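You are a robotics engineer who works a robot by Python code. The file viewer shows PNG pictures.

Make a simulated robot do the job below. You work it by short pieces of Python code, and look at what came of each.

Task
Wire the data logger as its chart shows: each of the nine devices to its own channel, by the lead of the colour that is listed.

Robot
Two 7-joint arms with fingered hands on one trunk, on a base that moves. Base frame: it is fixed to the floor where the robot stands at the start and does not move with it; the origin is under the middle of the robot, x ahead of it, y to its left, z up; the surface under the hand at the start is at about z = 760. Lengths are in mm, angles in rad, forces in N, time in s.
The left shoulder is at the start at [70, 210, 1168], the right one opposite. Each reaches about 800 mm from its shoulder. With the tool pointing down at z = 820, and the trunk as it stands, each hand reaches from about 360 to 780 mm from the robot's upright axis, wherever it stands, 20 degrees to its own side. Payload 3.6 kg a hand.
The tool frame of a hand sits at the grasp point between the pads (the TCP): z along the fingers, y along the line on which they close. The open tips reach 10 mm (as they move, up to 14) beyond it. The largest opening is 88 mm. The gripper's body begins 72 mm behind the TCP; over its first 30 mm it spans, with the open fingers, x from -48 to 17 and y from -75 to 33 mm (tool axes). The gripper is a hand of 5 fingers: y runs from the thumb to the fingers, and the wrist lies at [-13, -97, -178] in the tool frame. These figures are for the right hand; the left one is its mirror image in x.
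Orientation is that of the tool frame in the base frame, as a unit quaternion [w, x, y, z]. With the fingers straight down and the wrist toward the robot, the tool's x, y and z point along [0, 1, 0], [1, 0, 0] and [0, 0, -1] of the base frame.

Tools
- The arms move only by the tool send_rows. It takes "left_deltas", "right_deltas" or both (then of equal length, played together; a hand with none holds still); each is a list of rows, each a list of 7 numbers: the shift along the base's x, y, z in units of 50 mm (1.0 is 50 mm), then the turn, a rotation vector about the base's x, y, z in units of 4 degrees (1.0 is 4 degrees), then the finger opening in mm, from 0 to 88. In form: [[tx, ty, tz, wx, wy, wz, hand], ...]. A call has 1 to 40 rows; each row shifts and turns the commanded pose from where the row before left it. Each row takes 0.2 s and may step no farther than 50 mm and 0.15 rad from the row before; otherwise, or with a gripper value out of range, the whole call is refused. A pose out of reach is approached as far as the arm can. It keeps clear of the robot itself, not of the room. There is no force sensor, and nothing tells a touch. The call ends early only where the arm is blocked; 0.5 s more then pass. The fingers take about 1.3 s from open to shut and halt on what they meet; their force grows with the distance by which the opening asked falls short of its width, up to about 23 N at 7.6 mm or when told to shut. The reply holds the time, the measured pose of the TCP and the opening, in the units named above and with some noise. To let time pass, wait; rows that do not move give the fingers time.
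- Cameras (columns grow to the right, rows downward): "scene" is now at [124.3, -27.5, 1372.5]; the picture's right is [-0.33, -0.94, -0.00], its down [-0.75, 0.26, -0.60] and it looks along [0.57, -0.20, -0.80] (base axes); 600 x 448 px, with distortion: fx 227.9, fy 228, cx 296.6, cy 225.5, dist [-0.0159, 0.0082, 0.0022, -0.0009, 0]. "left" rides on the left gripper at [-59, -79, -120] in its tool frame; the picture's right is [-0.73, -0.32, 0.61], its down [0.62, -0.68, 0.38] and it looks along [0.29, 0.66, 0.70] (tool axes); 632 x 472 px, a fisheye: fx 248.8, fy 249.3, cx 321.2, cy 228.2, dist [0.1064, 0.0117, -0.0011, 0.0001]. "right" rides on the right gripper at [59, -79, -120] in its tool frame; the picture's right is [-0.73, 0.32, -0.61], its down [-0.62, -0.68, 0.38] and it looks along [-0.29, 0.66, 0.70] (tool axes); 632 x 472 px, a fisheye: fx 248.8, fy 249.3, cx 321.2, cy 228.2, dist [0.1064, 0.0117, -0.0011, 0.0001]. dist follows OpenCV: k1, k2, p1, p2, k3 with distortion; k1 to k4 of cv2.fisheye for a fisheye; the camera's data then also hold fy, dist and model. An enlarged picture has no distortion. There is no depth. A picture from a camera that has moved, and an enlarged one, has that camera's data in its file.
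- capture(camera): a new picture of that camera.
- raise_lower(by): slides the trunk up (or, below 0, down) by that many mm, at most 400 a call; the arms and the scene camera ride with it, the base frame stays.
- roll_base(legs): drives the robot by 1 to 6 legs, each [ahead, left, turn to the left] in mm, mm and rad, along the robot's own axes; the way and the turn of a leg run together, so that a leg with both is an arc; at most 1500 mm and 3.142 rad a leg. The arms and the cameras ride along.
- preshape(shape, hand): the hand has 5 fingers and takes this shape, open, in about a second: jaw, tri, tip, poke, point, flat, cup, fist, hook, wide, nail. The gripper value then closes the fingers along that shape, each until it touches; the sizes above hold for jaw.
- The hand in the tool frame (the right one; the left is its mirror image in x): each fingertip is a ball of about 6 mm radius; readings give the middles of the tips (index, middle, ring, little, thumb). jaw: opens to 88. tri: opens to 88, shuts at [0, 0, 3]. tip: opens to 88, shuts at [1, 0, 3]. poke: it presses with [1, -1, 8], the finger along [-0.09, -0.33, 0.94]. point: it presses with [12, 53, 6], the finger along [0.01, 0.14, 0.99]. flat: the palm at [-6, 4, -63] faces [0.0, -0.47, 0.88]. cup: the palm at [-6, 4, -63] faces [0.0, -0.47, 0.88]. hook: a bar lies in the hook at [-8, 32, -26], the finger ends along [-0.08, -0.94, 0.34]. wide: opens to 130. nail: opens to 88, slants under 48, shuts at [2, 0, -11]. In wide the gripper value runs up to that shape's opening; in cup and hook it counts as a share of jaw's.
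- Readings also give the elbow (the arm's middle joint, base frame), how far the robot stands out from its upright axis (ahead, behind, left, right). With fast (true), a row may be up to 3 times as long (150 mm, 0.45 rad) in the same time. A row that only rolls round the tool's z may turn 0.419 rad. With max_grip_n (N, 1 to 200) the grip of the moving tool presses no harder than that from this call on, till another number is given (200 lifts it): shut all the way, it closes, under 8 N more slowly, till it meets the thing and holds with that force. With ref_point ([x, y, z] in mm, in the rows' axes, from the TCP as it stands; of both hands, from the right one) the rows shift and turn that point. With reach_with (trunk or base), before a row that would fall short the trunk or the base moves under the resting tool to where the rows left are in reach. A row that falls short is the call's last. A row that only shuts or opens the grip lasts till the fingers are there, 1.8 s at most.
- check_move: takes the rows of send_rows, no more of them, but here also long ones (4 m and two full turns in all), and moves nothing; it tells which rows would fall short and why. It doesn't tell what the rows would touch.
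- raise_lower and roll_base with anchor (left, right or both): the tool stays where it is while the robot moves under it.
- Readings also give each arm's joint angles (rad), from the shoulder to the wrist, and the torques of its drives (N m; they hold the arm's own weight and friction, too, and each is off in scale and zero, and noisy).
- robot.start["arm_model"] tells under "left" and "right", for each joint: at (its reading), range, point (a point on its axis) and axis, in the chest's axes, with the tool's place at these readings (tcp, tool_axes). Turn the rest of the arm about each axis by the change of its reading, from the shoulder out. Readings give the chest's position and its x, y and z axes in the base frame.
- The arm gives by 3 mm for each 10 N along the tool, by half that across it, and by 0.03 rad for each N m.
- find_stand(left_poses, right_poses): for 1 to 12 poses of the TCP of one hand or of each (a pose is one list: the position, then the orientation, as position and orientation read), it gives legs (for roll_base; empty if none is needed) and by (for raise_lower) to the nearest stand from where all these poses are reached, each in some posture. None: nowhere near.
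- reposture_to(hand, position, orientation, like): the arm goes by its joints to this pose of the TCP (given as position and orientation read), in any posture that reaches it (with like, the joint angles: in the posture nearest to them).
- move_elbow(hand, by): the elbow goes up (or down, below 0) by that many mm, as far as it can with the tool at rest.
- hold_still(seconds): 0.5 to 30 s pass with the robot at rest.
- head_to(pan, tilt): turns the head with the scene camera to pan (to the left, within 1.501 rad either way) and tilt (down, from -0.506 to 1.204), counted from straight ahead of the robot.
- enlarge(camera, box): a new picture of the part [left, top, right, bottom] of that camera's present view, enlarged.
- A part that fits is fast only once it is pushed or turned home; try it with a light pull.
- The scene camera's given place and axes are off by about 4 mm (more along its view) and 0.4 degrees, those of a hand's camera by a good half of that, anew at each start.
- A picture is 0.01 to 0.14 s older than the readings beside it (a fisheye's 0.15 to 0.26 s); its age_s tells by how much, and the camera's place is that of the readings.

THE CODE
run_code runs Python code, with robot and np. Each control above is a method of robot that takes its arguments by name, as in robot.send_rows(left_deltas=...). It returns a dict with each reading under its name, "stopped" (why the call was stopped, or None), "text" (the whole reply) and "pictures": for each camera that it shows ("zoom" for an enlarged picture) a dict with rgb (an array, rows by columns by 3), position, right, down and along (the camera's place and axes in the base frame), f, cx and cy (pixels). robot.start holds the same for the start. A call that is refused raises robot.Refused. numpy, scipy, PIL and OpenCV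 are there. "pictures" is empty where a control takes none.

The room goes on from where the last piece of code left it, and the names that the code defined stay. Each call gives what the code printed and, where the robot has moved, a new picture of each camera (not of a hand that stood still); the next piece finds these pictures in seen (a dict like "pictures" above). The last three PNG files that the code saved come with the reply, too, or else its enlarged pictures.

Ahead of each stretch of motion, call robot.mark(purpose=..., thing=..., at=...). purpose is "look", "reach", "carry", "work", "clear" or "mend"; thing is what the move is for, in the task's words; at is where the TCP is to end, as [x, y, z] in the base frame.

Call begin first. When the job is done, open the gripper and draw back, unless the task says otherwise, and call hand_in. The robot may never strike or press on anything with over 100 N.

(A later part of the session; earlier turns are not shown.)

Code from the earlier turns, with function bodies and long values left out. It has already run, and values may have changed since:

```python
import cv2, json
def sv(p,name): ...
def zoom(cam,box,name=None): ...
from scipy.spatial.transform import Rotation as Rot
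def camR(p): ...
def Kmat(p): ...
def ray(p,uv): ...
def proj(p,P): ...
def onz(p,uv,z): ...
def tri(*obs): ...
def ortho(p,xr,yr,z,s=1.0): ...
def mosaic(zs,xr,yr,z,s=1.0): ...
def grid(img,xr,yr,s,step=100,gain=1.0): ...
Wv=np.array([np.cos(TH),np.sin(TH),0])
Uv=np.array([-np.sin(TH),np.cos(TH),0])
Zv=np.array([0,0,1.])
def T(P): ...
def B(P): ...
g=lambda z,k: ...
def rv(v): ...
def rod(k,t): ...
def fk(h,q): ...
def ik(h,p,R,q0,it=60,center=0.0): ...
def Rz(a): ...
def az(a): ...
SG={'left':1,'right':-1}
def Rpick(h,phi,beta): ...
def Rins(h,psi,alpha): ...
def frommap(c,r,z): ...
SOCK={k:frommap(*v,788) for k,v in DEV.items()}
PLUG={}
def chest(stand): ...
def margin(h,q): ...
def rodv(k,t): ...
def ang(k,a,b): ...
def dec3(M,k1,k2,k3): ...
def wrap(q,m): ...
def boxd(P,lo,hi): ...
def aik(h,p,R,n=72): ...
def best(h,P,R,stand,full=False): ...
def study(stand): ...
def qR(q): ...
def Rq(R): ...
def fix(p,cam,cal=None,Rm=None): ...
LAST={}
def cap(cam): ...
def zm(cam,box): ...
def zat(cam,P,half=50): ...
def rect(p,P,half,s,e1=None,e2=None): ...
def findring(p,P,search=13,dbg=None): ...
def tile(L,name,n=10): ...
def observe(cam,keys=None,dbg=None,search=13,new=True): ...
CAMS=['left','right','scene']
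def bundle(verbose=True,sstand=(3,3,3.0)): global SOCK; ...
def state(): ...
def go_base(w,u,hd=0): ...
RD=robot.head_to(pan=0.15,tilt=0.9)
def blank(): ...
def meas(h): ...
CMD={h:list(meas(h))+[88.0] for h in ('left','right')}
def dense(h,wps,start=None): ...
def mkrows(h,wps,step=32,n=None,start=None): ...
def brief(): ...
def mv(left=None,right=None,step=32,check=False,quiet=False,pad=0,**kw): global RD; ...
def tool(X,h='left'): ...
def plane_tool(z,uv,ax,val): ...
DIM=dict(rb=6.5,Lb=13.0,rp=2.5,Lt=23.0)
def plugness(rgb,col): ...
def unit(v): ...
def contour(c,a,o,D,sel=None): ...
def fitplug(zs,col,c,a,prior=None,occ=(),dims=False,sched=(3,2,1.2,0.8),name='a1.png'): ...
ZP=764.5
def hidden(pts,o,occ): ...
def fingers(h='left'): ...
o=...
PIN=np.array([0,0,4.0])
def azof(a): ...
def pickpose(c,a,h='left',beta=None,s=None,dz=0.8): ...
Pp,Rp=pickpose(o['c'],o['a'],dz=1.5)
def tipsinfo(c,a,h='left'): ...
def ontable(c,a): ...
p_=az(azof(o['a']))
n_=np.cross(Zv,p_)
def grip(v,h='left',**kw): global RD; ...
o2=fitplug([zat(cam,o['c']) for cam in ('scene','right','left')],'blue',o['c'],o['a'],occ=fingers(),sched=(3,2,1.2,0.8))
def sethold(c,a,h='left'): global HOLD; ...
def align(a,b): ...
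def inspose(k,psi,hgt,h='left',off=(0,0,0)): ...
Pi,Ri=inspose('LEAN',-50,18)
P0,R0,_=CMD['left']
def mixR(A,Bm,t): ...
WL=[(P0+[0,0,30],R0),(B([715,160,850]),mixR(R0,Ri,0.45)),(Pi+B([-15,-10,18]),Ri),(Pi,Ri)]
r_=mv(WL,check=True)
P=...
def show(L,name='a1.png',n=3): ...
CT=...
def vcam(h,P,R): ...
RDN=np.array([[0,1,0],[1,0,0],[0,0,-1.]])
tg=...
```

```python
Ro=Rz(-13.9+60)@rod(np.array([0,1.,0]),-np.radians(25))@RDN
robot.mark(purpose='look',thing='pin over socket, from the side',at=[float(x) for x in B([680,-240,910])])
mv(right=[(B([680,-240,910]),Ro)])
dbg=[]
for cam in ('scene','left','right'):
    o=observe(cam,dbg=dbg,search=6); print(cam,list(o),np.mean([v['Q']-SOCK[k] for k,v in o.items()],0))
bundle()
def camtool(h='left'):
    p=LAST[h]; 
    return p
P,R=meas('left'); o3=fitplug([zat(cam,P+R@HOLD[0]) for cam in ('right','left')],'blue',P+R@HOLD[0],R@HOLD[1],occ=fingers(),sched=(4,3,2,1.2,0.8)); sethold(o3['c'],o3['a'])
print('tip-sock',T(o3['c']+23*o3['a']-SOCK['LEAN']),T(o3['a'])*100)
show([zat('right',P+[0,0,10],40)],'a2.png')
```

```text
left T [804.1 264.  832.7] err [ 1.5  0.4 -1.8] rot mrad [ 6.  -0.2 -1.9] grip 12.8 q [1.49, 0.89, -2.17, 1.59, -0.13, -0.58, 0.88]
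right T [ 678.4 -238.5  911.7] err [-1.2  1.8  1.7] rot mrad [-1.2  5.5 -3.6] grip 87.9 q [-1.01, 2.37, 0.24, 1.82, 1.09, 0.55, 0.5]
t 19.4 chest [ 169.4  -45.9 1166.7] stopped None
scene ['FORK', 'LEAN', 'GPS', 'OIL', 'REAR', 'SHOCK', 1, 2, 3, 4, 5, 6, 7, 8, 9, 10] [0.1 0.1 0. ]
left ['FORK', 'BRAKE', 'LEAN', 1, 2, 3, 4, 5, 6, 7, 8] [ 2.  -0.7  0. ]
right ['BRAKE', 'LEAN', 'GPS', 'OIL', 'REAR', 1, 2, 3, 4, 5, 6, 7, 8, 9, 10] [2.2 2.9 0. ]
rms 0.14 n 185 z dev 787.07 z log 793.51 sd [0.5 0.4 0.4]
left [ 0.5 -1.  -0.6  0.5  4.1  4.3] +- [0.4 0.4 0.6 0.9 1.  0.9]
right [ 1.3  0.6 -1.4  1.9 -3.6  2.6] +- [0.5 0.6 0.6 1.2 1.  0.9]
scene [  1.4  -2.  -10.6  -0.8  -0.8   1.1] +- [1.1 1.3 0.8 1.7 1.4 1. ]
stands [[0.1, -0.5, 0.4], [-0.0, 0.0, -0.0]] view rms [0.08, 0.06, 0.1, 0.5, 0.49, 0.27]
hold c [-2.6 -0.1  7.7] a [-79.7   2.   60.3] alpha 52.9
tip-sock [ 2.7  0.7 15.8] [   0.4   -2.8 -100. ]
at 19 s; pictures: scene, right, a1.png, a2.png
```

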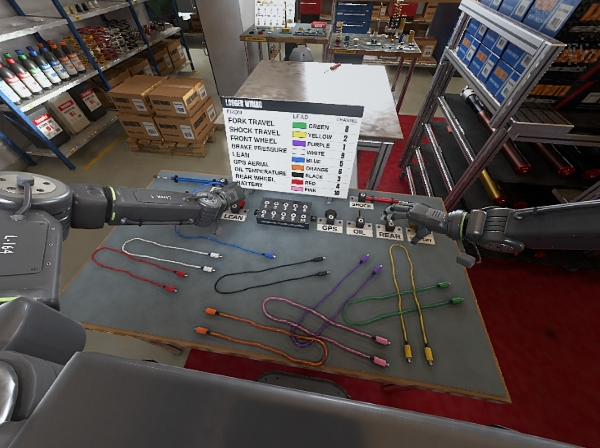

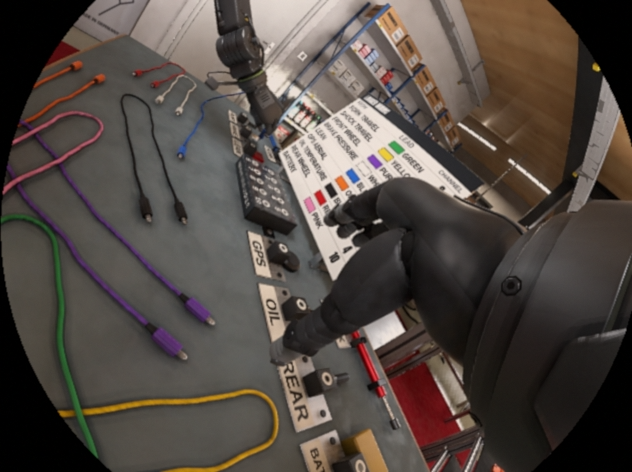

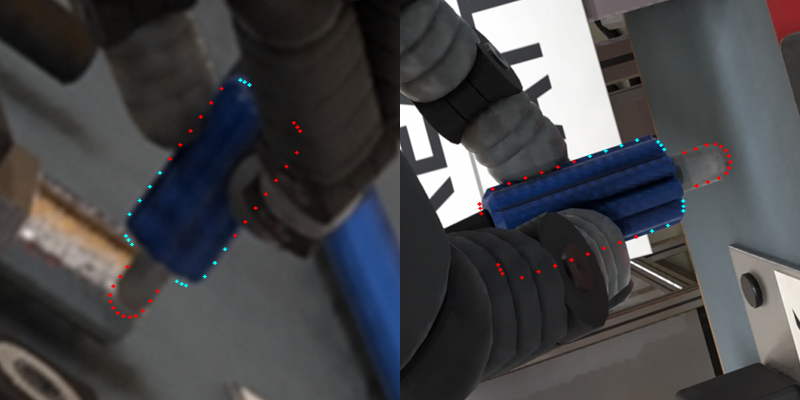

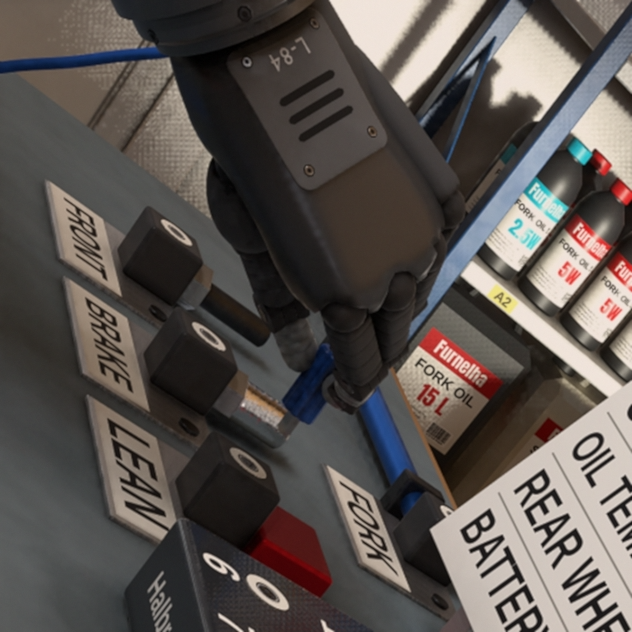

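```python
def anchored(cam,k,Pc,half=50,refs=None):
    z=zat(cam,Pc,half)
    if z is None: return None,None
    best_=None
    for kk in [k]+list(refs or []):
        uv=proj(z,SOCK[kk]); h_,w_=z['rgb'].shape[:2]
        zz=z if (min(uv)>70 and uv[0]<w_-70 and uv[1]<h_-70) else zat(cam,SOCK[kk])
        if zz is None: continue
        o=findring(zz,SOCK[kk],5)
        if o and o['sc']>0.55 and o['inl']>0.6:
            d=unit(o['Q']-zz['position']); e=SOCK[kk]-o['Q']; e=e-(e@d)*d; best_=(kk,e,o['r']); break
    if best_: z=dict(z); z['position']=z['position']+best_[1]
    return z,best_
def toolprior(c,a,sy=0.6,sa=0.05,sc=1.5):
    P,R=meas('left'); ct=R.T@(c-P); at=R.T@a
    return np.r_[(ct-HOLD[0])/sc,(at-HOLD[1])/sa]
def look(col,k,cams=('right','left'),refs=None,update=True,sched=(3,2,1.2,0.8),extra=True,prior=None):
    global LK
    for cam in cams: cap(cam)
    P,R=meas('left'); c=P+R@HOLD[0]; a=R@HOLD[1]; zs=[]
    for cam in cams:
        z,b=anchored(cam,k,c+12*a,refs=refs,half=55 if cam=='left' else 45); zs.append(z)
        print(cam,'ring',None if b is None else (b[0],T(b[1]),round(b[2],2)),end='; ')
    print()
    o=fitplug(zs,col,c,a,occ=fingers(),sched=sched,prior=prior or toolprior,name=None)
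    ims=o['ims']
    if update: sethold(o['c'],o['a'])
    tip=o['c']+DIM['Lt']*o['a']; print('tip-sock',T(tip-SOCK[k]),'tilt%',T(o['a'])[:2]*100,'n',o['n'],o['inl'])
    show(ims,'a1.png'); o['tip']=tip; o['zs']=zs; LK=o; return o
def aim(k,hgt,o=None,turn=1.0,off=(0,0,0)):
    o=o or LK; P,R=meas('left'); D=rv(turn*Rot.from_matrix(align(o['a'],-Zv)).as_rotvec())
    Pn=SOCK[k]+[0,0,hgt]+B(off)-D@(o['tip']-P)
    return CMD['left'][0]+(Pn-P),D@CMD['left'][1]
o=look('blue','LEAN')
Pn,Rn=aim('LEAN',4)
robot.mark(purpose='carry',thing='blue lead to LEAN',at=[float(x) for x in Pn])
mv([(Pn,Rn)],step=7)
o=look('blue','LEAN')
```

```text
right ring ('LEAN', array([ 0.2, -0.4, -0.9]), np.float64(7.91)); left ring ('LEAN', array([-0., -0., -0.]), np.float64(7.63)); 
hold c [-2.5  0.2  8.2] a [-79.9   1.7  60.1] alpha 53.1
tip-sock [ 3.1  0.8 15.6] tilt% [-0.1 -2.7] n 28 1.0
left T [799.9 262.4 821.6] err [ 0.5  0.7 -1.3] rot mrad [-3.5  5.6  1.9] grip 12.3 q [1.46, 0.88, -2.16, 1.58, -0.15, -0.6, 0.88]
right T [ 678.4 -238.6  911.6] err [-1.2  1.7  1.6] rot mrad [-1.2  5.5 -3.6] grip 87.9 q [-1.01, 2.37, 0.24, 1.82, 1.09, 0.55, 0.5]
t 20.3 chest [ 169.5  -45.8 1166.7] stopped None
right ring ('LEAN', array([ 0.6, -0.3, -0.3]), np.float64(7.82)); left ring ('LEAN', array([-0.4, -1. , -1.5]), np.float64(7.84)); 
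hold c [-2.5  0.8  8.4] a [-79.   -0.8  61.3] alpha 52.2
tip-sock [-0.8  0.1  4.4] tilt% [-0.8  1.8] n 25 1.0
at 21 s; pictures: scene, left, a1.png
```

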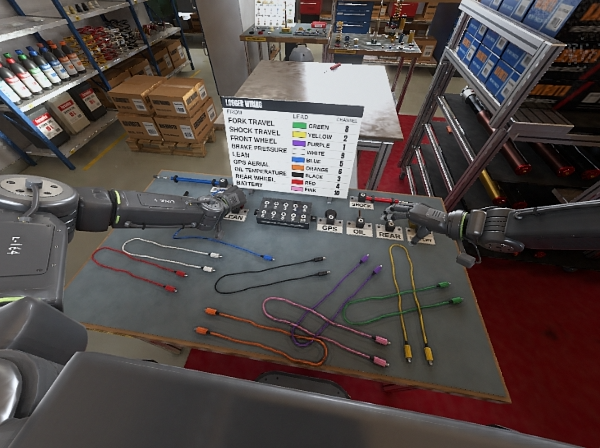

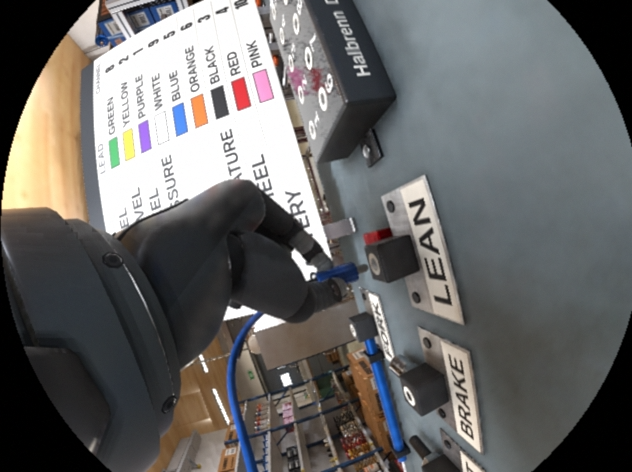

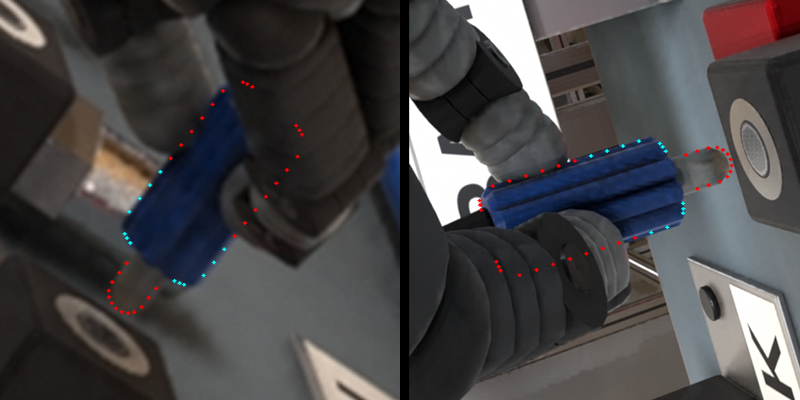

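```python
print({k:(v.keys() if isinstance(v,dict) else None) for k,v in RD.items() if k=='pictures'})
p0=robot.start['pictures']['left']; R0_=qR(robot.start['left_orientation']); print(R0_.T@(p0['position']-robot.start['left_position']),(R0_.T@camR(p0)).round(3).tolist())
CT['left']=(np.array([-59.2,-79.,-120.4]),R0_.T@camR(p0))
o=look('blue','LEAN')
Rl=LAST['left']['R0']@CT['left'][1].T; print(LAST['left']['pos0']-Rl@CT['left'][0]-meas('left')[0],1000*Rot.from_matrix(Rl@meas('left')[1].T).as_rotvec())
```

```text
{'pictures': dict_keys([])}
[ -59.   -79.2 -120.6] [[-0.726, 0.624, 0.288], [-0.324, -0.68, 0.658], [0.606, 0.384, 0.696]]
right ring ('LEAN', array([ 0.6, -0.3, -0.3]), np.float64(7.83)); left ring ('LEAN', array([-0.4, -1. , -1.5]), np.float64(7.84)); 
hold c [-2.5  0.9  8.4] a [-78.3  -1.4  62.2] alpha 51.5
tip-sock [-0.5  0.3  4.4] tilt% [-0.2  3.1] n 25 1.0
[0.8 1.3 1.4] [-0.3 -2.  -1.1]
at 21 s; pictures: a1.png
```

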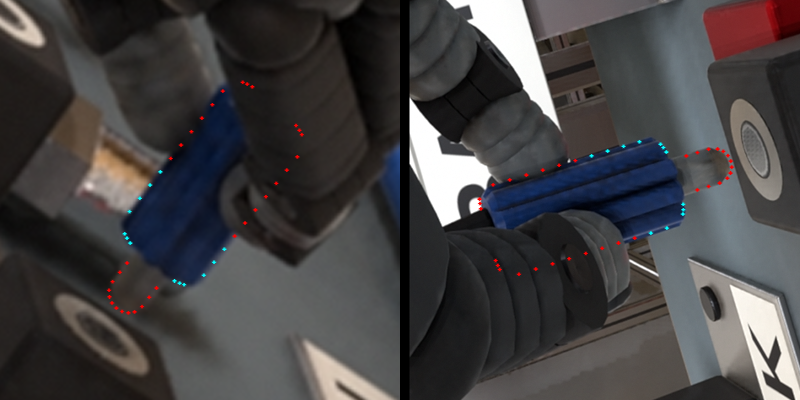

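```python
def _hidden(pts,o,occ):
    hid=np.zeros(len(pts),bool)
    for C,r in occ:
        d=pts-o; L=np.linalg.norm(d,axis=1); d=d/L[:,None]; t=d@(C-o); hid|=(np.linalg.norm(o+d*t[:,None]-C,axis=1)<r)&(t<L+1)
    return hid
o=look('blue','LEAN')
Pn,Rn=aim('LEAN',-5,turn=0)
robot.mark(purpose='work',thing='blue plug into LEAN',at=[float(x) for x in Pn])
P0=CMD['left'][0]
mv([(np.r_[Pn[:2],P0[2]-2.5],Rn),(Pn,Rn)],step=3)
print(RD['left_joint torques'],RD['left_fingertips'][0],RD['left_fingertips'][4])
o=look('blue','LEAN',refs=['BRAKE',6,1])
```

```text
right ring ('LEAN', array([ 0.6, -0.3, -0.3]), np.float64(7.85)); left ring ('LEAN', array([-0.4, -1. , -1.5]), np.float64(7.84)); 
hold c [-2.4  0.9  8.5] a [-78.2  -1.3  62.3] alpha 51.5
tip-sock [-0.4  0.3  4.4] tilt% [-0.1  3. ] n 29 1.0
left T [800.1 261.7 814.4] err [0.1 0.3 0.9] rot mrad [-4.   3.6 -0.9] grip 12.1 q [1.43, 0.86, -2.14, 1.56, -0.18, -0.6, 0.9]
right T [ 678.8 -238.3  911.3] err [-0.7  1.9  1.3] rot mrad [-1.2  5.5 -3.6] grip 87.9 q [-1.01, 2.37, 0.24, 1.82, 1.1, 0.55, 0.5]
t 23.2 chest [ 168.9  -46.6 1166.1] stopped None
[10.99, 1.43, 3.26, -0.42, 0.07, -0.21, 0.06] [-1.2, 9.1, 1.1] [-1.2, -9.1, 1.5]
right ring ('LEAN', array([ 0.4, -0.3, -0.2]), np.float64(7.78)); left ring ('LEAN', array([-0.2,  0.7, -0.4]), np.float64(7.73)); 
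hold c [-2.1  0.9  8.6] a [-77.8  -3.   62.8] alpha 51.1
tip-sock [-0.1  0.1 -2.6] tilt% [-0.5  4.7] n 26 1.0
at 23 s; pictures: scene, left, a1.png
```

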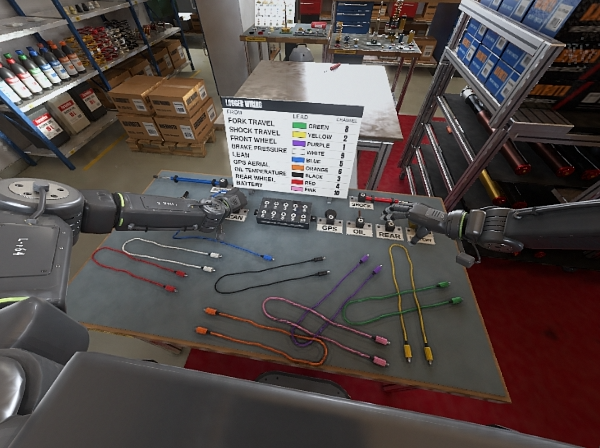

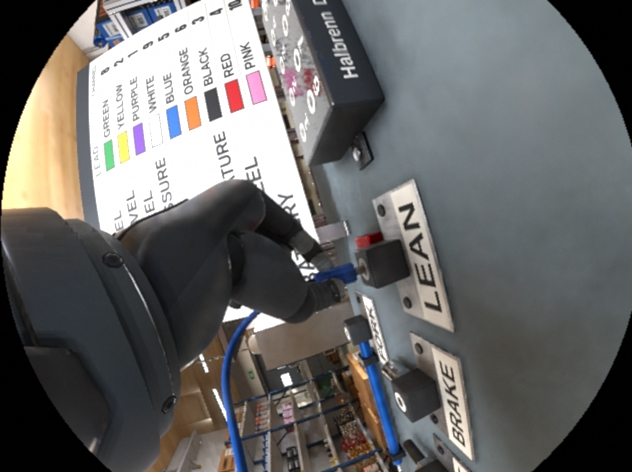

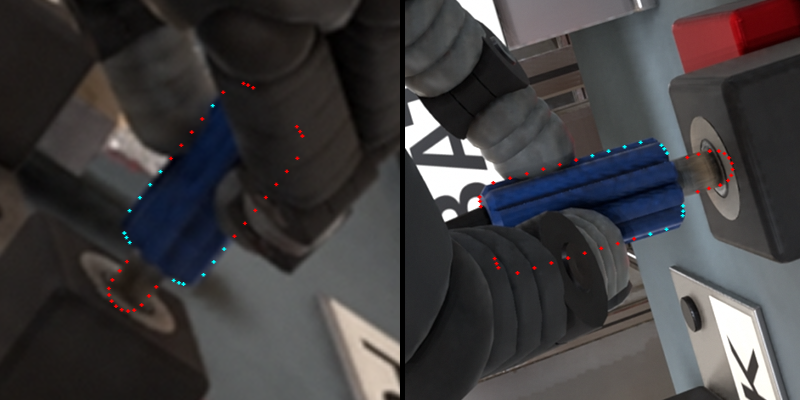

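```python
mv([(CMD['left'][0]+[0,0,-9],None)],step=3)
print(RD['left_joint torques'],RD['left_fingertips'][0],RD['left_fingertips'][4])
o=look('blue','LEAN',refs=['BRAKE',6,1])
show(o['zs'],'a2.png')
```

```text
left T [799.1 259.8 809.3] err [-1.3 -1.3  4.8] rot mrad [ 2.3  0.5 -2.7] grip 10.3 q [1.4, 0.85, -2.13, 1.54, -0.2, -0.6, 0.91]
right T [ 678.1 -238.3  911.4] err [-1.4  2.1  1.4] rot mrad [ 0.6  4.7 -3.5] grip 87.9 q [-1.01, 2.37, 0.24, 1.82, 1.1, 0.55, 0.5]
t 24.5 chest [ 168.5  -46.9 1166.8] stopped None
[5.88, 2.77, -0.12, -1.2, 0.94, 0.21, 0.2] [-1.2, 9.1, 1.1] [1.5, -7.1, 0.8]
right ring ('LEAN', array([-1.4,  0.2, -1.1]), np.float64(7.82)); left ring ('LEAN', array([-0. ,  0.8,  0.4]), np.float64(7.58)); 
hold c [1.1 1.4 8.3] a [-77.6  -5.4  62.8] alpha 51.0
tip-sock [ 0.3 -0.5 -4.9] tilt% [-1.7  7.3] n 23 0.96
at 25 s; pictures: scene, left, a1.png, a2.png
```

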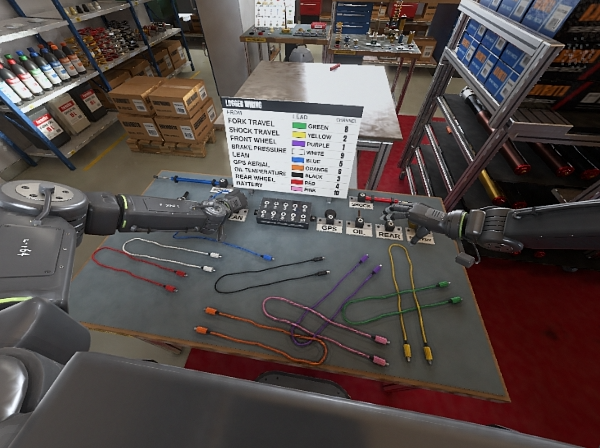

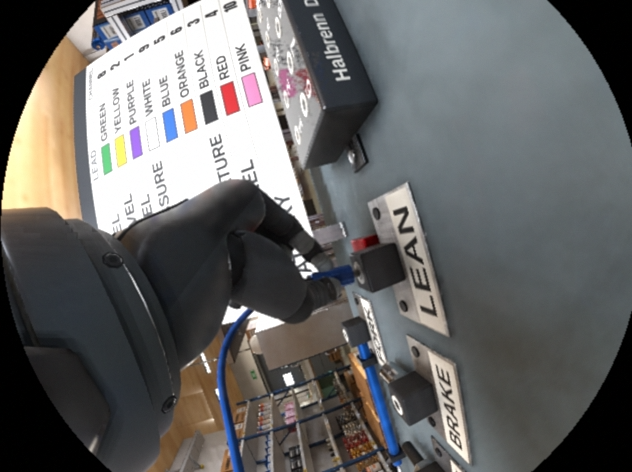

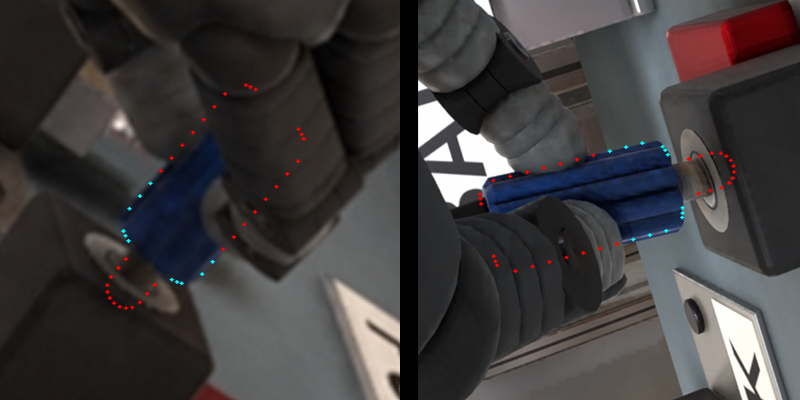

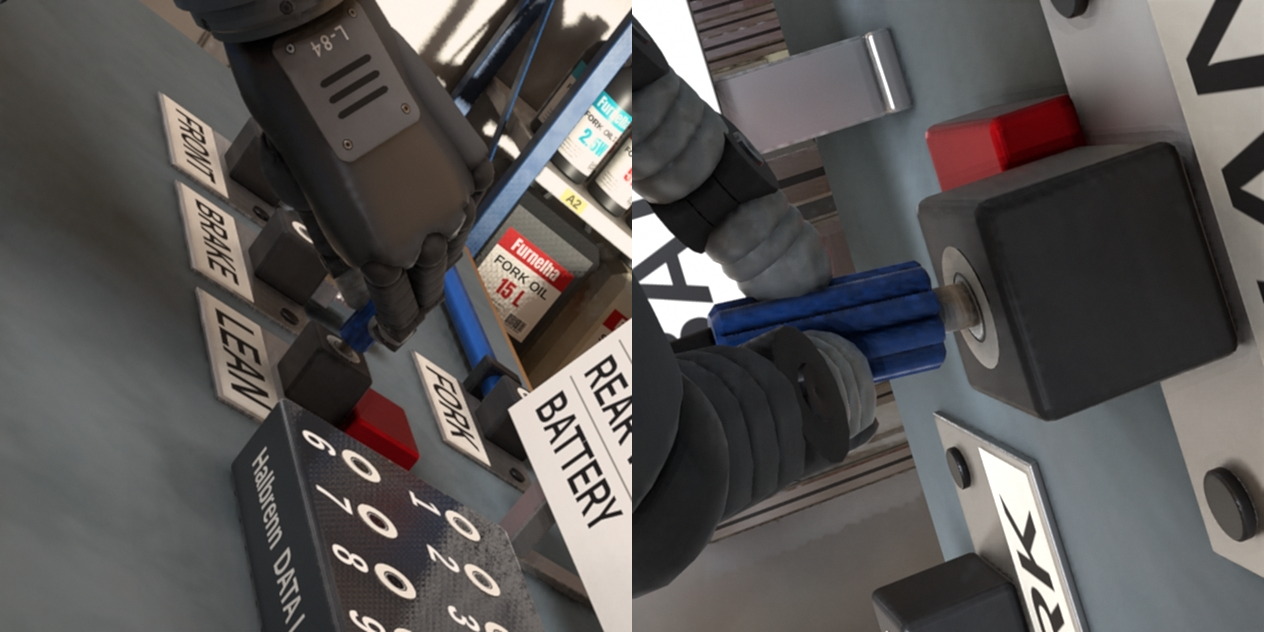

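```python
def force(t0,h='left',at=None):
    q=np.array(RD[h+'_joint angles']); pp,RR_,pts,axs=fk(h,q); C=np.array(RD['chest axes']).T
    if at is not None: pp=pp+RR_@at
    J=np.cross(axs,pp-pts)/1000; dt=np.array(RD[h+'_joint torques'])-np.array(t0); w=1/np.array([1,1,.7,.7,.2,.2,.1])
    F=np.linalg.lstsq(J*w[:,None],dt*w,rcond=None)[0]; return T(C@F),np.round(dt-J@F,2).tolist()
print(force([10.99, 1.43, 3.26, -0.42, 0.07, -0.21, 0.06]))
print(RD['text'])
zz=zat('right',SOCK['LEAN']+[0,0,15],22); zz2=zat('left',SOCK['LEAN']+[0,0,15],36)
ims=[]
for z in (zz,zz2):
    z,b=anchored(z['cam'],'LEAN',SOCK['LEAN']+[0,0,15],half=22 if z['cam']=='right' else 36)
    im=g(z,1.8); v=unit(SOCK['LEAN']-z['position']); n=unit(np.cross(v,Zv))
    for s in (-6.3,0,6.3):
        a,b=proj(z,[SOCK['LEAN']+s*n,SOCK['LEAN']+s*n+[0,0,40]]); cv2.line(im,tuple(a.astype(int).tolist()),tuple(b.astype(int).tolist()),(255,255,0),1)
    ims.append(im)
show(ims)
```

```text
(array([  1.9,   2.2, -10. ]), [-0.16, 0.31, 0.13, -0.04, -0.03, 0.02, 0.02])
time: 24.5
left_position: [838.1, 60.2, 809.3]
left_orientation: [-0.106, 0.873, 0.198, 0.433]
left_gripper_width: 10.3
left_shape: tip
left_fingertips: [[-1.2, 9.1, 1.1], [7.1, -1.6, -48.8], [21.5, -4.2, -56.2], [30.8, -4.8, -59.9], [1.5, -7.1, 0.8]]
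left_joint angles: [1.405, 0.853, -2.135, 1.538, -0.201, -0.602, 0.911]
left_joint torques: [5.88, 2.77, -0.12, -1.2, 0.94, 0.21, 0.2]
left_elbow: [532.4, 260.2, 1110.6]
right_position: [601.0, -394.2, 911.4]
right_orientation: [0.079, 0.367, 0.905, 0.2]
right_gripper_width: 87.9
right_shape: jaw
right_fingertips: [[4.6, 49.2, 1.7], [-8.4, 50.0, 2.8], [-22.5, 50.5, -0.5], [-35.7, 47.6, -15.8], [-0.2, -50.0, 0.9]]
right_joint angles: [-1.014, 2.374, 0.243, 1.817, 1.096, 0.55, 0.504]
right_joint torques: [10.58, 3.76, 3.78, -1.67, 0.18, 0.66, 0.0]
right_elbow: [318.3, -554.2, 1256.9]
left joints allow a turn about the tool's z of: [0.524, -3.665]
trunk travel left (down, up): [-697.0, 243.0]
robot x, y, heading: [147.7, -79.9, -0.243]
stands out: [648.0, 267.0, 500.0, 496.0]
chest position: [152.3, -86.0, 1166.8]
chest axes: [[0.9705, -0.2411, -0.0011], [0.2411, 0.9705, 0.0013], [0.0008, -0.0015, 1.0]]
head pan, tilt: [0.152, 0.902]
at 25 s; pictures: a1.png
```

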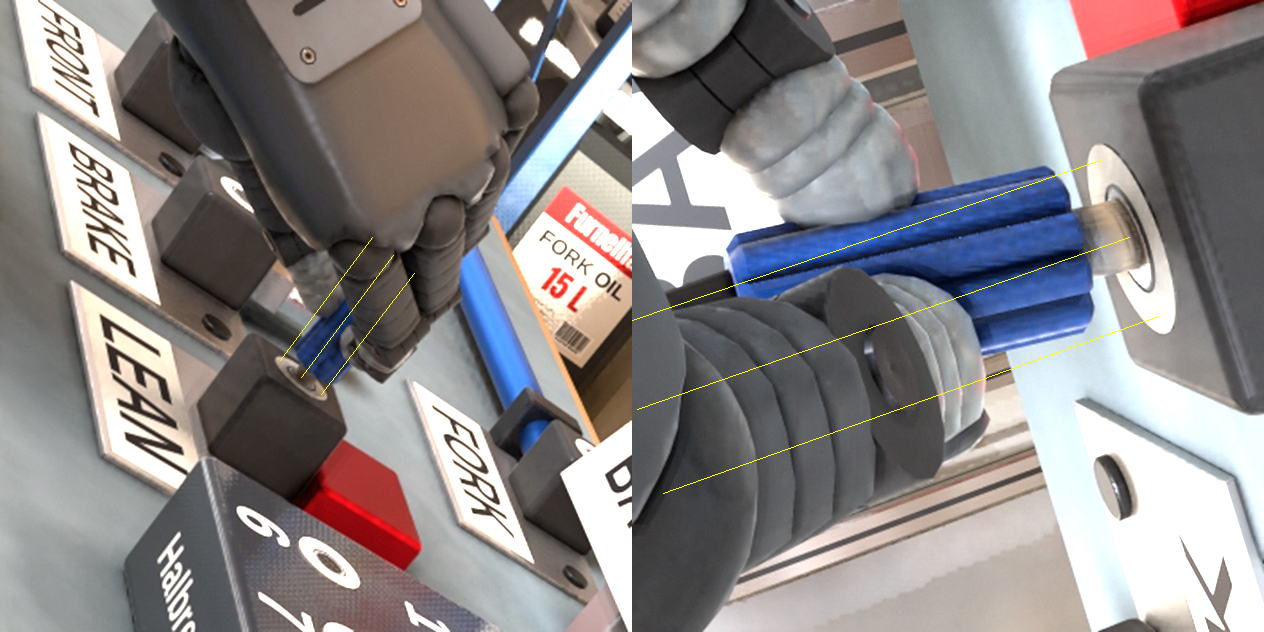

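```python
T0=[10.99, 1.43, 3.26, -0.42, 0.07, -0.21, 0.06]
P0=CMD['left'][0]
mv([(P0+B([0.3,2.0,-0.5]),None),(P0+B([0.5,3.0,-3]),None)],step=2)
print(force(T0),RD['left_fingertips'][0],RD['left_fingertips'][4])
o=look('blue','LEAN',refs=['BRAKE',6,1])
def vertview(k,name='a2.png',cams=('right','left'),refs=None,gain=1.6):
    ims=[]
    for cam in cams:
        z,b=anchored(cam,k,SOCK[k]+[0,0,15],half=24 if cam=='right' else 40,refs=refs)
        if z is None: continue
        v=unit(SOCK[k]-z['position']); n=unit(np.cross(v,Zv)); up=unit(np.cross(n,v))
        im=np.clip(rect(z,SOCK[k]+[0,0,14],26,8,n,-up)*gain,0,255).astype(np.uint8)
        for s in (-6.3,6.3): cv2.line(im,(int((26+s)*8),40),(int((26+s)*8),330),(255,255,0),1)
        ims.append(im)
    show(ims,name)
vertview('LEAN')
```

```text
left T [800.6 264.  805.3] err [ 0.  -0.3  3.8] rot mrad [ 2.3  0.5 -2.7] grip 10.3 q [1.4, 0.85, -2.13, 1.52, -0.21, -0.59, 0.92]
right T [ 678.3 -238.   911.4] err [-1.1  2.3  1.4] rot mrad [-1.2  5.5 -3.6] grip 87.9 q [-1.01, 2.37, 0.24, 1.82, 1.1, 0.55, 0.5]
t 25.8 chest [ 168.5  -46.7 1166.7] stopped None
(array([ 2.2,  2.8, -8.4]), [-0.02, 0.77, 0.24, -0.14, -0.03, 0.1, 0.03]) [-1.2, 9.1, 1.1] [-1.5, -7.6, 0.5]
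right ring (6, array([-1.2,  0.1, -1.3]), np.float64(7.86)); left ring ('BRAKE', array([0.1, 0. , 0.5]), np.float64(7.73)); 
hold c [-0.7  2.   7. ] a [-80.4  -0.9  59.4] alpha 53.5
tip-sock [ 0.4  0.4 -9.6] tilt% [-2.2  1.1] n 22 1.0
at 26 s; pictures: scene, left, a1.png, a2.png
```

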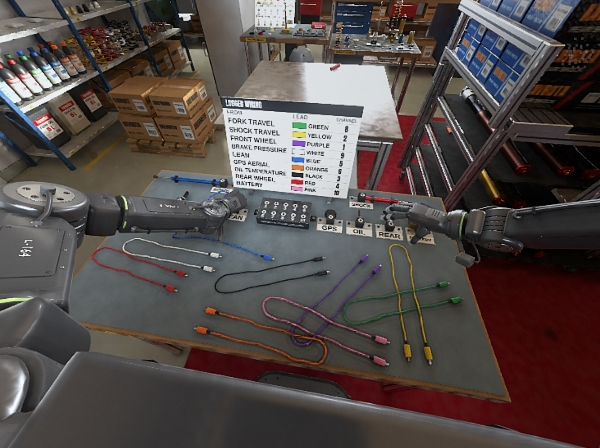

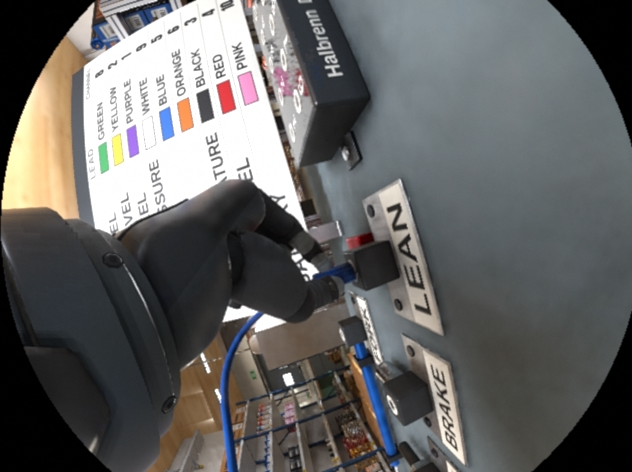

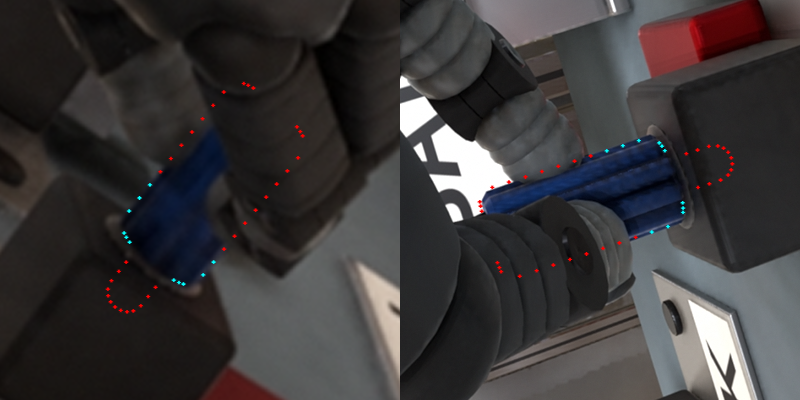

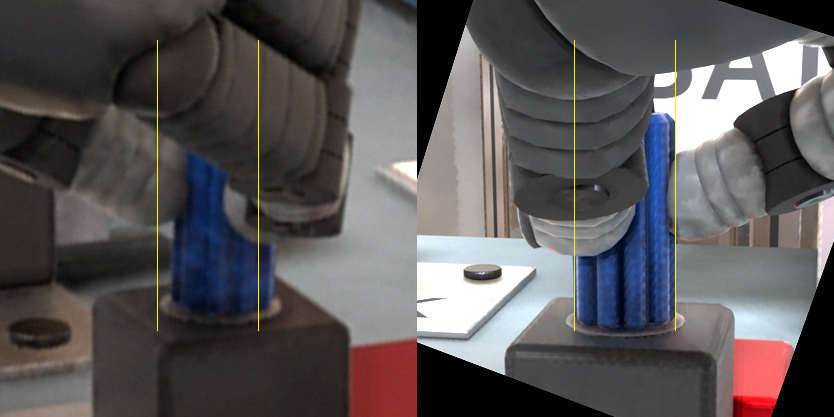

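```python
mv([(CMD['left'][0]+B([-0.3,-0.8,6.3]),None)],step=3.2)
print(force(T0),RD['left_fingertips'][0],RD['left_fingertips'][4])
o=look('blue','LEAN',refs=['BRAKE',6,1]); vertview('LEAN')
```

```text
left T [799.2 262.5 807.2] err [-1.3 -0.7 -0.6] rot mrad [ 4.9  1.1 -3.6] grip 10.2 q [1.4, 0.86, -2.13, 1.53, -0.2, -0.59, 0.91]
right T [ 678.5 -237.5  910.7] err [-0.8  2.8  0.7] rot mrad [-1.2  5.5 -3.6] grip 87.9 q [-1.01, 2.37, 0.24, 1.82, 1.1, 0.55, 0.5]
t 26.4 chest [ 169.1  -45.8 1166.1] stopped None
(array([-1.3,  2. ,  0.3]), [0.41, 0.17, -0.03, -0.07, 0.05, 0.05, -0.0]) [-0.5, 7.6, 3.0] [-2.0, -7.6, 1.1]
right ring (6, array([ 0.3, -0.5, -0.8]), np.float64(7.84)); left ring ('BRAKE', array([ 0.3, -0.8, -1.1]), np.float64(7.91)); 
hold c [-1.3  1.4  9.3] a [-80.7   1.   59. ] alpha 53.8
tip-sock [-0.1  0.1 -9.6] tilt% [-1.5 -0.5] n 25 1.0
at 27 s; pictures: scene, a1.png, a2.png
```

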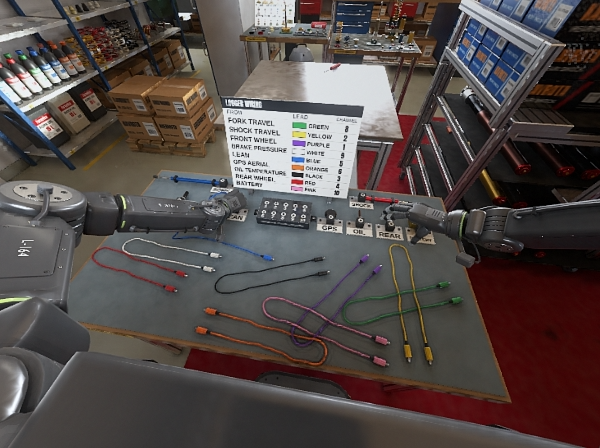

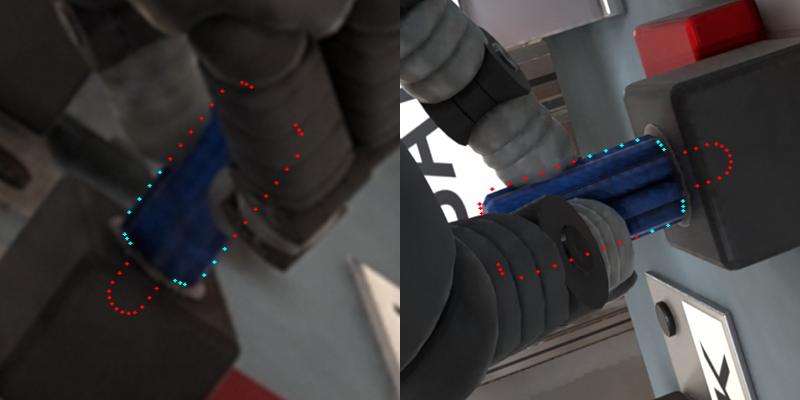

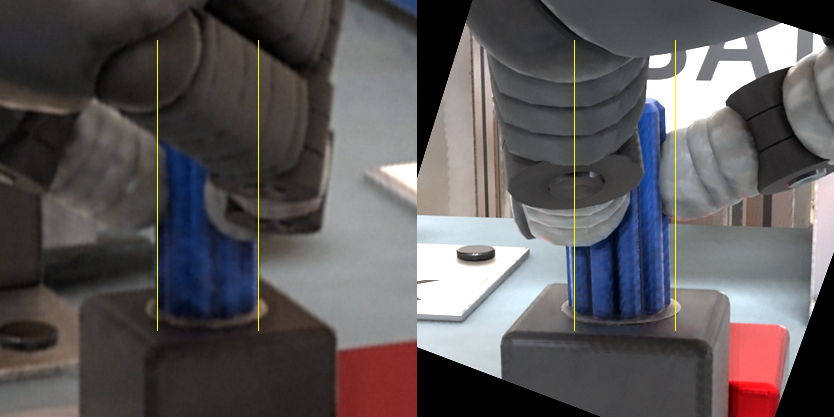

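```python
mv([(CMD['left'][0]+B([0.5,-0.3,2.5]),None)],step=3.2)
print(force(T0),RD['left_fingertips'][0],RD['left_fingertips'][4])
o=look('blue','LEAN',refs=['BRAKE',6,1]); vertview('LEAN',refs=['BRAKE',6])
```

```text
left T [798.8 263.1 808.4] err [-1.9  0.4 -1.9] rot mrad [ 4.7  5.7 -5.3] grip 10.1 q [1.41, 0.86, -2.14, 1.54, -0.19, -0.59, 0.9]
right T [ 678.8 -237.2  910.7] err [-0.5  3.   0.7] rot mrad [-1.2  5.5 -3.6] grip 87.9 q [-1.01, 2.37, 0.24, 1.82, 1.1, 0.55, 0.5]
t 27.2 chest [ 169.8  -45.6 1165.6] stopped None
(array([-1.6,  2. ,  6.6]), [0.58, 0.09, -0.01, -0.09, 0.09, 0.05, 0.01]) [-0.5, 7.6, 3.0] [-2.7, -8.9, 0.9]
right ring (6, array([ 0.2, -0.2, -0.4]), np.float64(7.82)); left ring ('BRAKE', array([ 0.2, -0.6, -1. ]), np.float64(7.95)); 
hold c [-2.3  2.3 10.1] a [-82.4   1.2  56.6] alpha 55.5
tip-sock [-0.6 -0.5 -9.7] tilt% [-4.1 -2.6] n 28 0.96
at 27 s; pictures: scene, a1.png, a2.png
```

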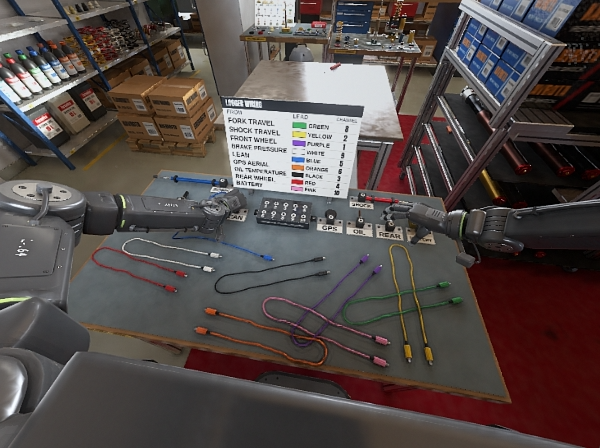

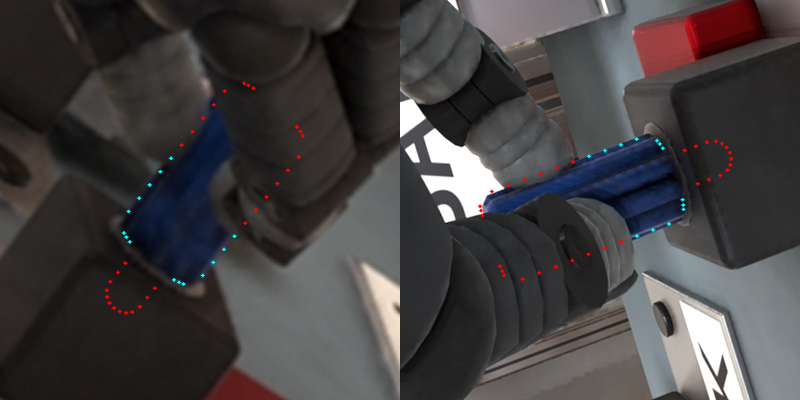

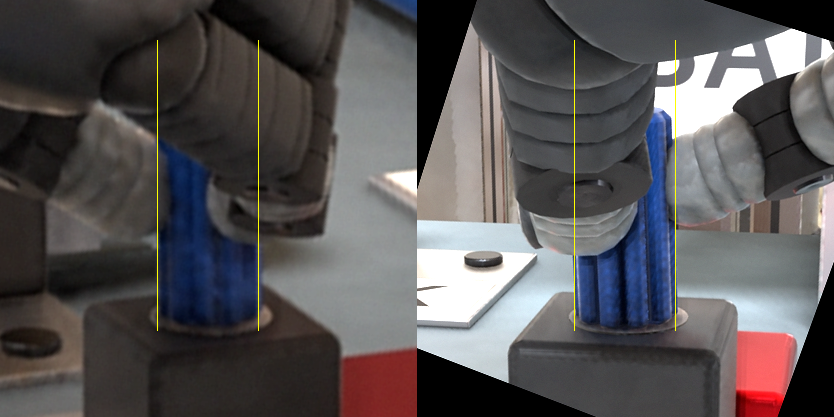

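```python
def locate(col,c,phi,cams=('scene','right'),occ=(),sched=(5,4,3,2,1.2,0.8),refs=(6,10,'LEAN','GPS')):
    zs=[]
    for cam in cams:
        cap(cam); zs.append(zat(cam,c))
    o=fitplug(zs,col,c,unit(az(phi)+[0,0,0.025]),prior=ontable,occ=occ,sched=sched); print(col,T(o['c']),'phi(table) %.1f'%(azof(o['a'])+13.9),o['n'],o['inl']); return o
tgt=locate('blue',np.array([648.2,-54.1,764.5]),-108)
```

```text
blue [632.8 106.8 766.3] phi(table) -76.8 32 1.0
at 27 s; pictures: a1.png
```

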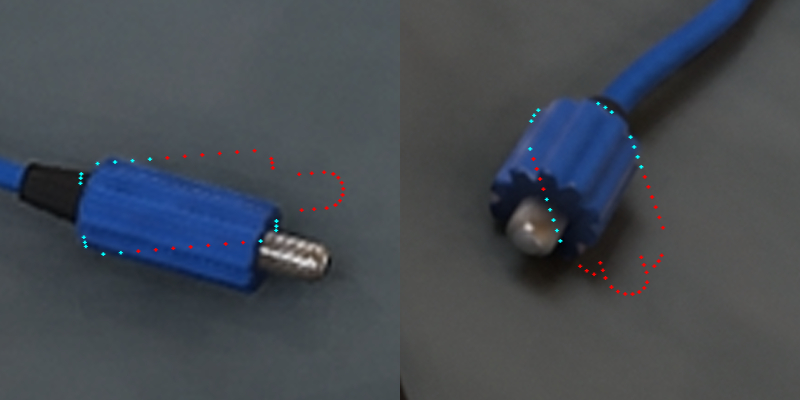

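```python
def coarse(z,col,c,phi,rad=22,dphi=60):
    s=3; half=rad+22; m=plugness(rect(z,c,half,s),col); best_=(-9,); yy,xx=np.mgrid[-20*s:20*s+1,-20*s:20*s+1]/s
    for ph in np.arange(phi-dphi,phi+dphi+1,4.0):
        p=T(az(ph)); al=-yy*p[0]-xx*p[1]; ac=yy*p[1]-xx*p[0]
        ins=(np.abs(al)<12.5)&(np.abs(ac)<6.3); out=(np.abs(al)<17)&(np.abs(ac)<11)&~((np.abs(al)<14)&(np.abs(ac)<7.5))&(np.abs(ac)>3.5)
        tp=(ins/ins.sum()-out/out.sum()).astype(np.float32); M=cv2.matchTemplate(m.astype(np.float32),tp,cv2.TM_CCORR); j,i=np.unravel_index(M.argmax(),M.shape)
        if M.max()>best_[0]: best_=(M.max(),c-((i+20*s)/s-half)*Uv-((j+20*s)/s-half)*Wv,ph)
    return best_[1],best_[2]
def locate(col,c,phi,cams=('scene','right'),occ=(),sched=(2.5,2,1.2,0.8),rad=22,dphi=50):
    c=np.array([c[0],c[1],ZP]); cap(cams[0]); c,phi=coarse(zat(cams[0],c),col,c,phi,rad,dphi); zs=[]
    for cam in cams:
        cap(cam); zs.append(zat(cam,c))
    o=fitplug(zs,col,c,unit(az(phi)+[0,0,0.025]),prior=ontable,occ=occ,sched=sched); print(col,T(o['c']),'phi(table) %.1f'%(azof(o['a'])+13.9),o['n'],o['inl']); return o
tgt=locate('blue',np.array([648.2,-54.1,764.5]),-108)
```

```text
blue [629.2 106.2 766.2] phi(table) -98.6 64 1.0
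at 27 s; pictures: a1.png
```

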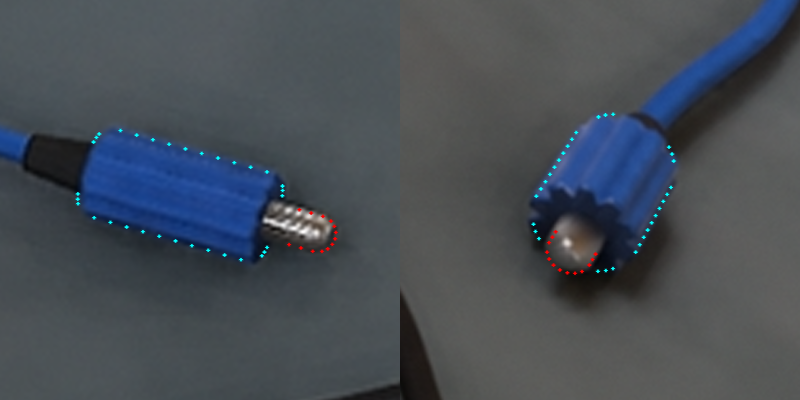

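```python
ZP=765.7
def release(h='left',op=26,back=35):
    global RD
    P,R,_=CMD[h]; robot.mark(purpose='clear',thing='plug, seated',at=[float(x) for x in P-back*R[:,2]])
    grip(op,h); return P-back*R[:,2],R
def topick(tgt,via,what,step=30,**kw):
    Pp,Rp=pickpose(tgt['c'],tgt['a'],dz=1.5,**kw); Pp[2]=ZP+1.5-(Rp@PIN)[2]
    WL=list(via)+[(Pp+[0,0,35],Rp,26),(Pp+[0,0,10],Rp,26)]
    r_=robot.check_move(left_deltas=mkrows('left',WL+[(Pp,Rp,26)],45)[0])
    if 'every row' not in r_['text']: print(r_['text']); raise RuntimeError('reach')
    robot.mark(purpose='reach',thing=what,at=[float(x) for x in Pp])
    rows,end=mkrows('left',WL,step); rows2,end=mkrows('left',[(Pp,Rp,26)],5,start=end); run(rows+rows2,end)
def run(rows,end,h='left',quiet=False,tol=6):
    global RD
    for i in range(0,len(rows),40): RD=robot.send_rows(**{h+'_deltas':rows[i:i+40]})
    CMD[h]=list(end); bad=RD['stopped'] or np.linalg.norm(meas(h)[0]-CMD[h][0])>tol
    if bad: print('!!!',RD['text'])
    if not quiet or bad: brief()
    if bad: raise RuntimeError('move fell short')
def brief():
    h='left'; P,R=meas(h); print(h,'T',T(P),'err(T)',T(P-CMD[h][0]),'rot',1000*Rot.from_matrix(R@CMD[h][1].T).as_rotvec(),'grip',RD[h+'_gripper_width'],'q',np.round(RD[h+'_joint angles'],2).tolist(),'t',RD['time'],'chest z',RD['chest position'][2],RD['stopped'] or '')
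def toolcam(z):
    # left picture placed by the readings of the tool, not by its own noisy pose
    P,R=meas('left'); Rn=R@CT['left'][1]; D=Rn@z['Rm'].T; q=dict(z); q['pos0']=P+R@CT['left'][0]; q['Rm']=Rn; q['R0']=D@z['R0']; return fix(q,'left')
def pickcheck(col,tgt,cams=('scene',)):
    cap('left'); zs=[toolcam(zat('left',tgt['c'],55))]
    for cam in cams: cap(cam); zs.append(zat(cam,tgt['c']))
    o=fitplug(zs,col,tgt['c'],tgt['a'],prior=ontable,occ=fingers(),sched=(3,2,1.2,0.8)); print(T(o['c']),'phi %.1f'%(azof(o['a'])+13.9),o['n'],o['inl']); tipsinfo(o['c'],o['a']); return o
Pb,Rb=release()
Pp,Rp=pickpose(tgt['c'],tgt['a'])
topick(tgt,[(Pb,Rb,26),(B([705,175,850]),mixR(Rb,Rp,0.45),26)],'blue lead, second plug')
o=pickcheck('blue',tgt)
```

```text
left T [629.5 113.1 771.2] err(T) [-0.5  1.4  0.9] rot [-4.   1.3 -1.6] grip 25.4 q [1.03, 1.05, -1.79, 1.77, 0.59, -0.07, 1.48] t 34.0 chest z 1170.0 
[628.7 105.6 766.2] phi -99.8 57 0.98
index along -6.2 across 18.4 up 2.8 [ 0.2 18.9  2.8]
thumb along -5.1 across -20.3 up 3.7 [ -0.7 -19.9   2.3]
at 34 s; pictures: scene, left, a1.png
```

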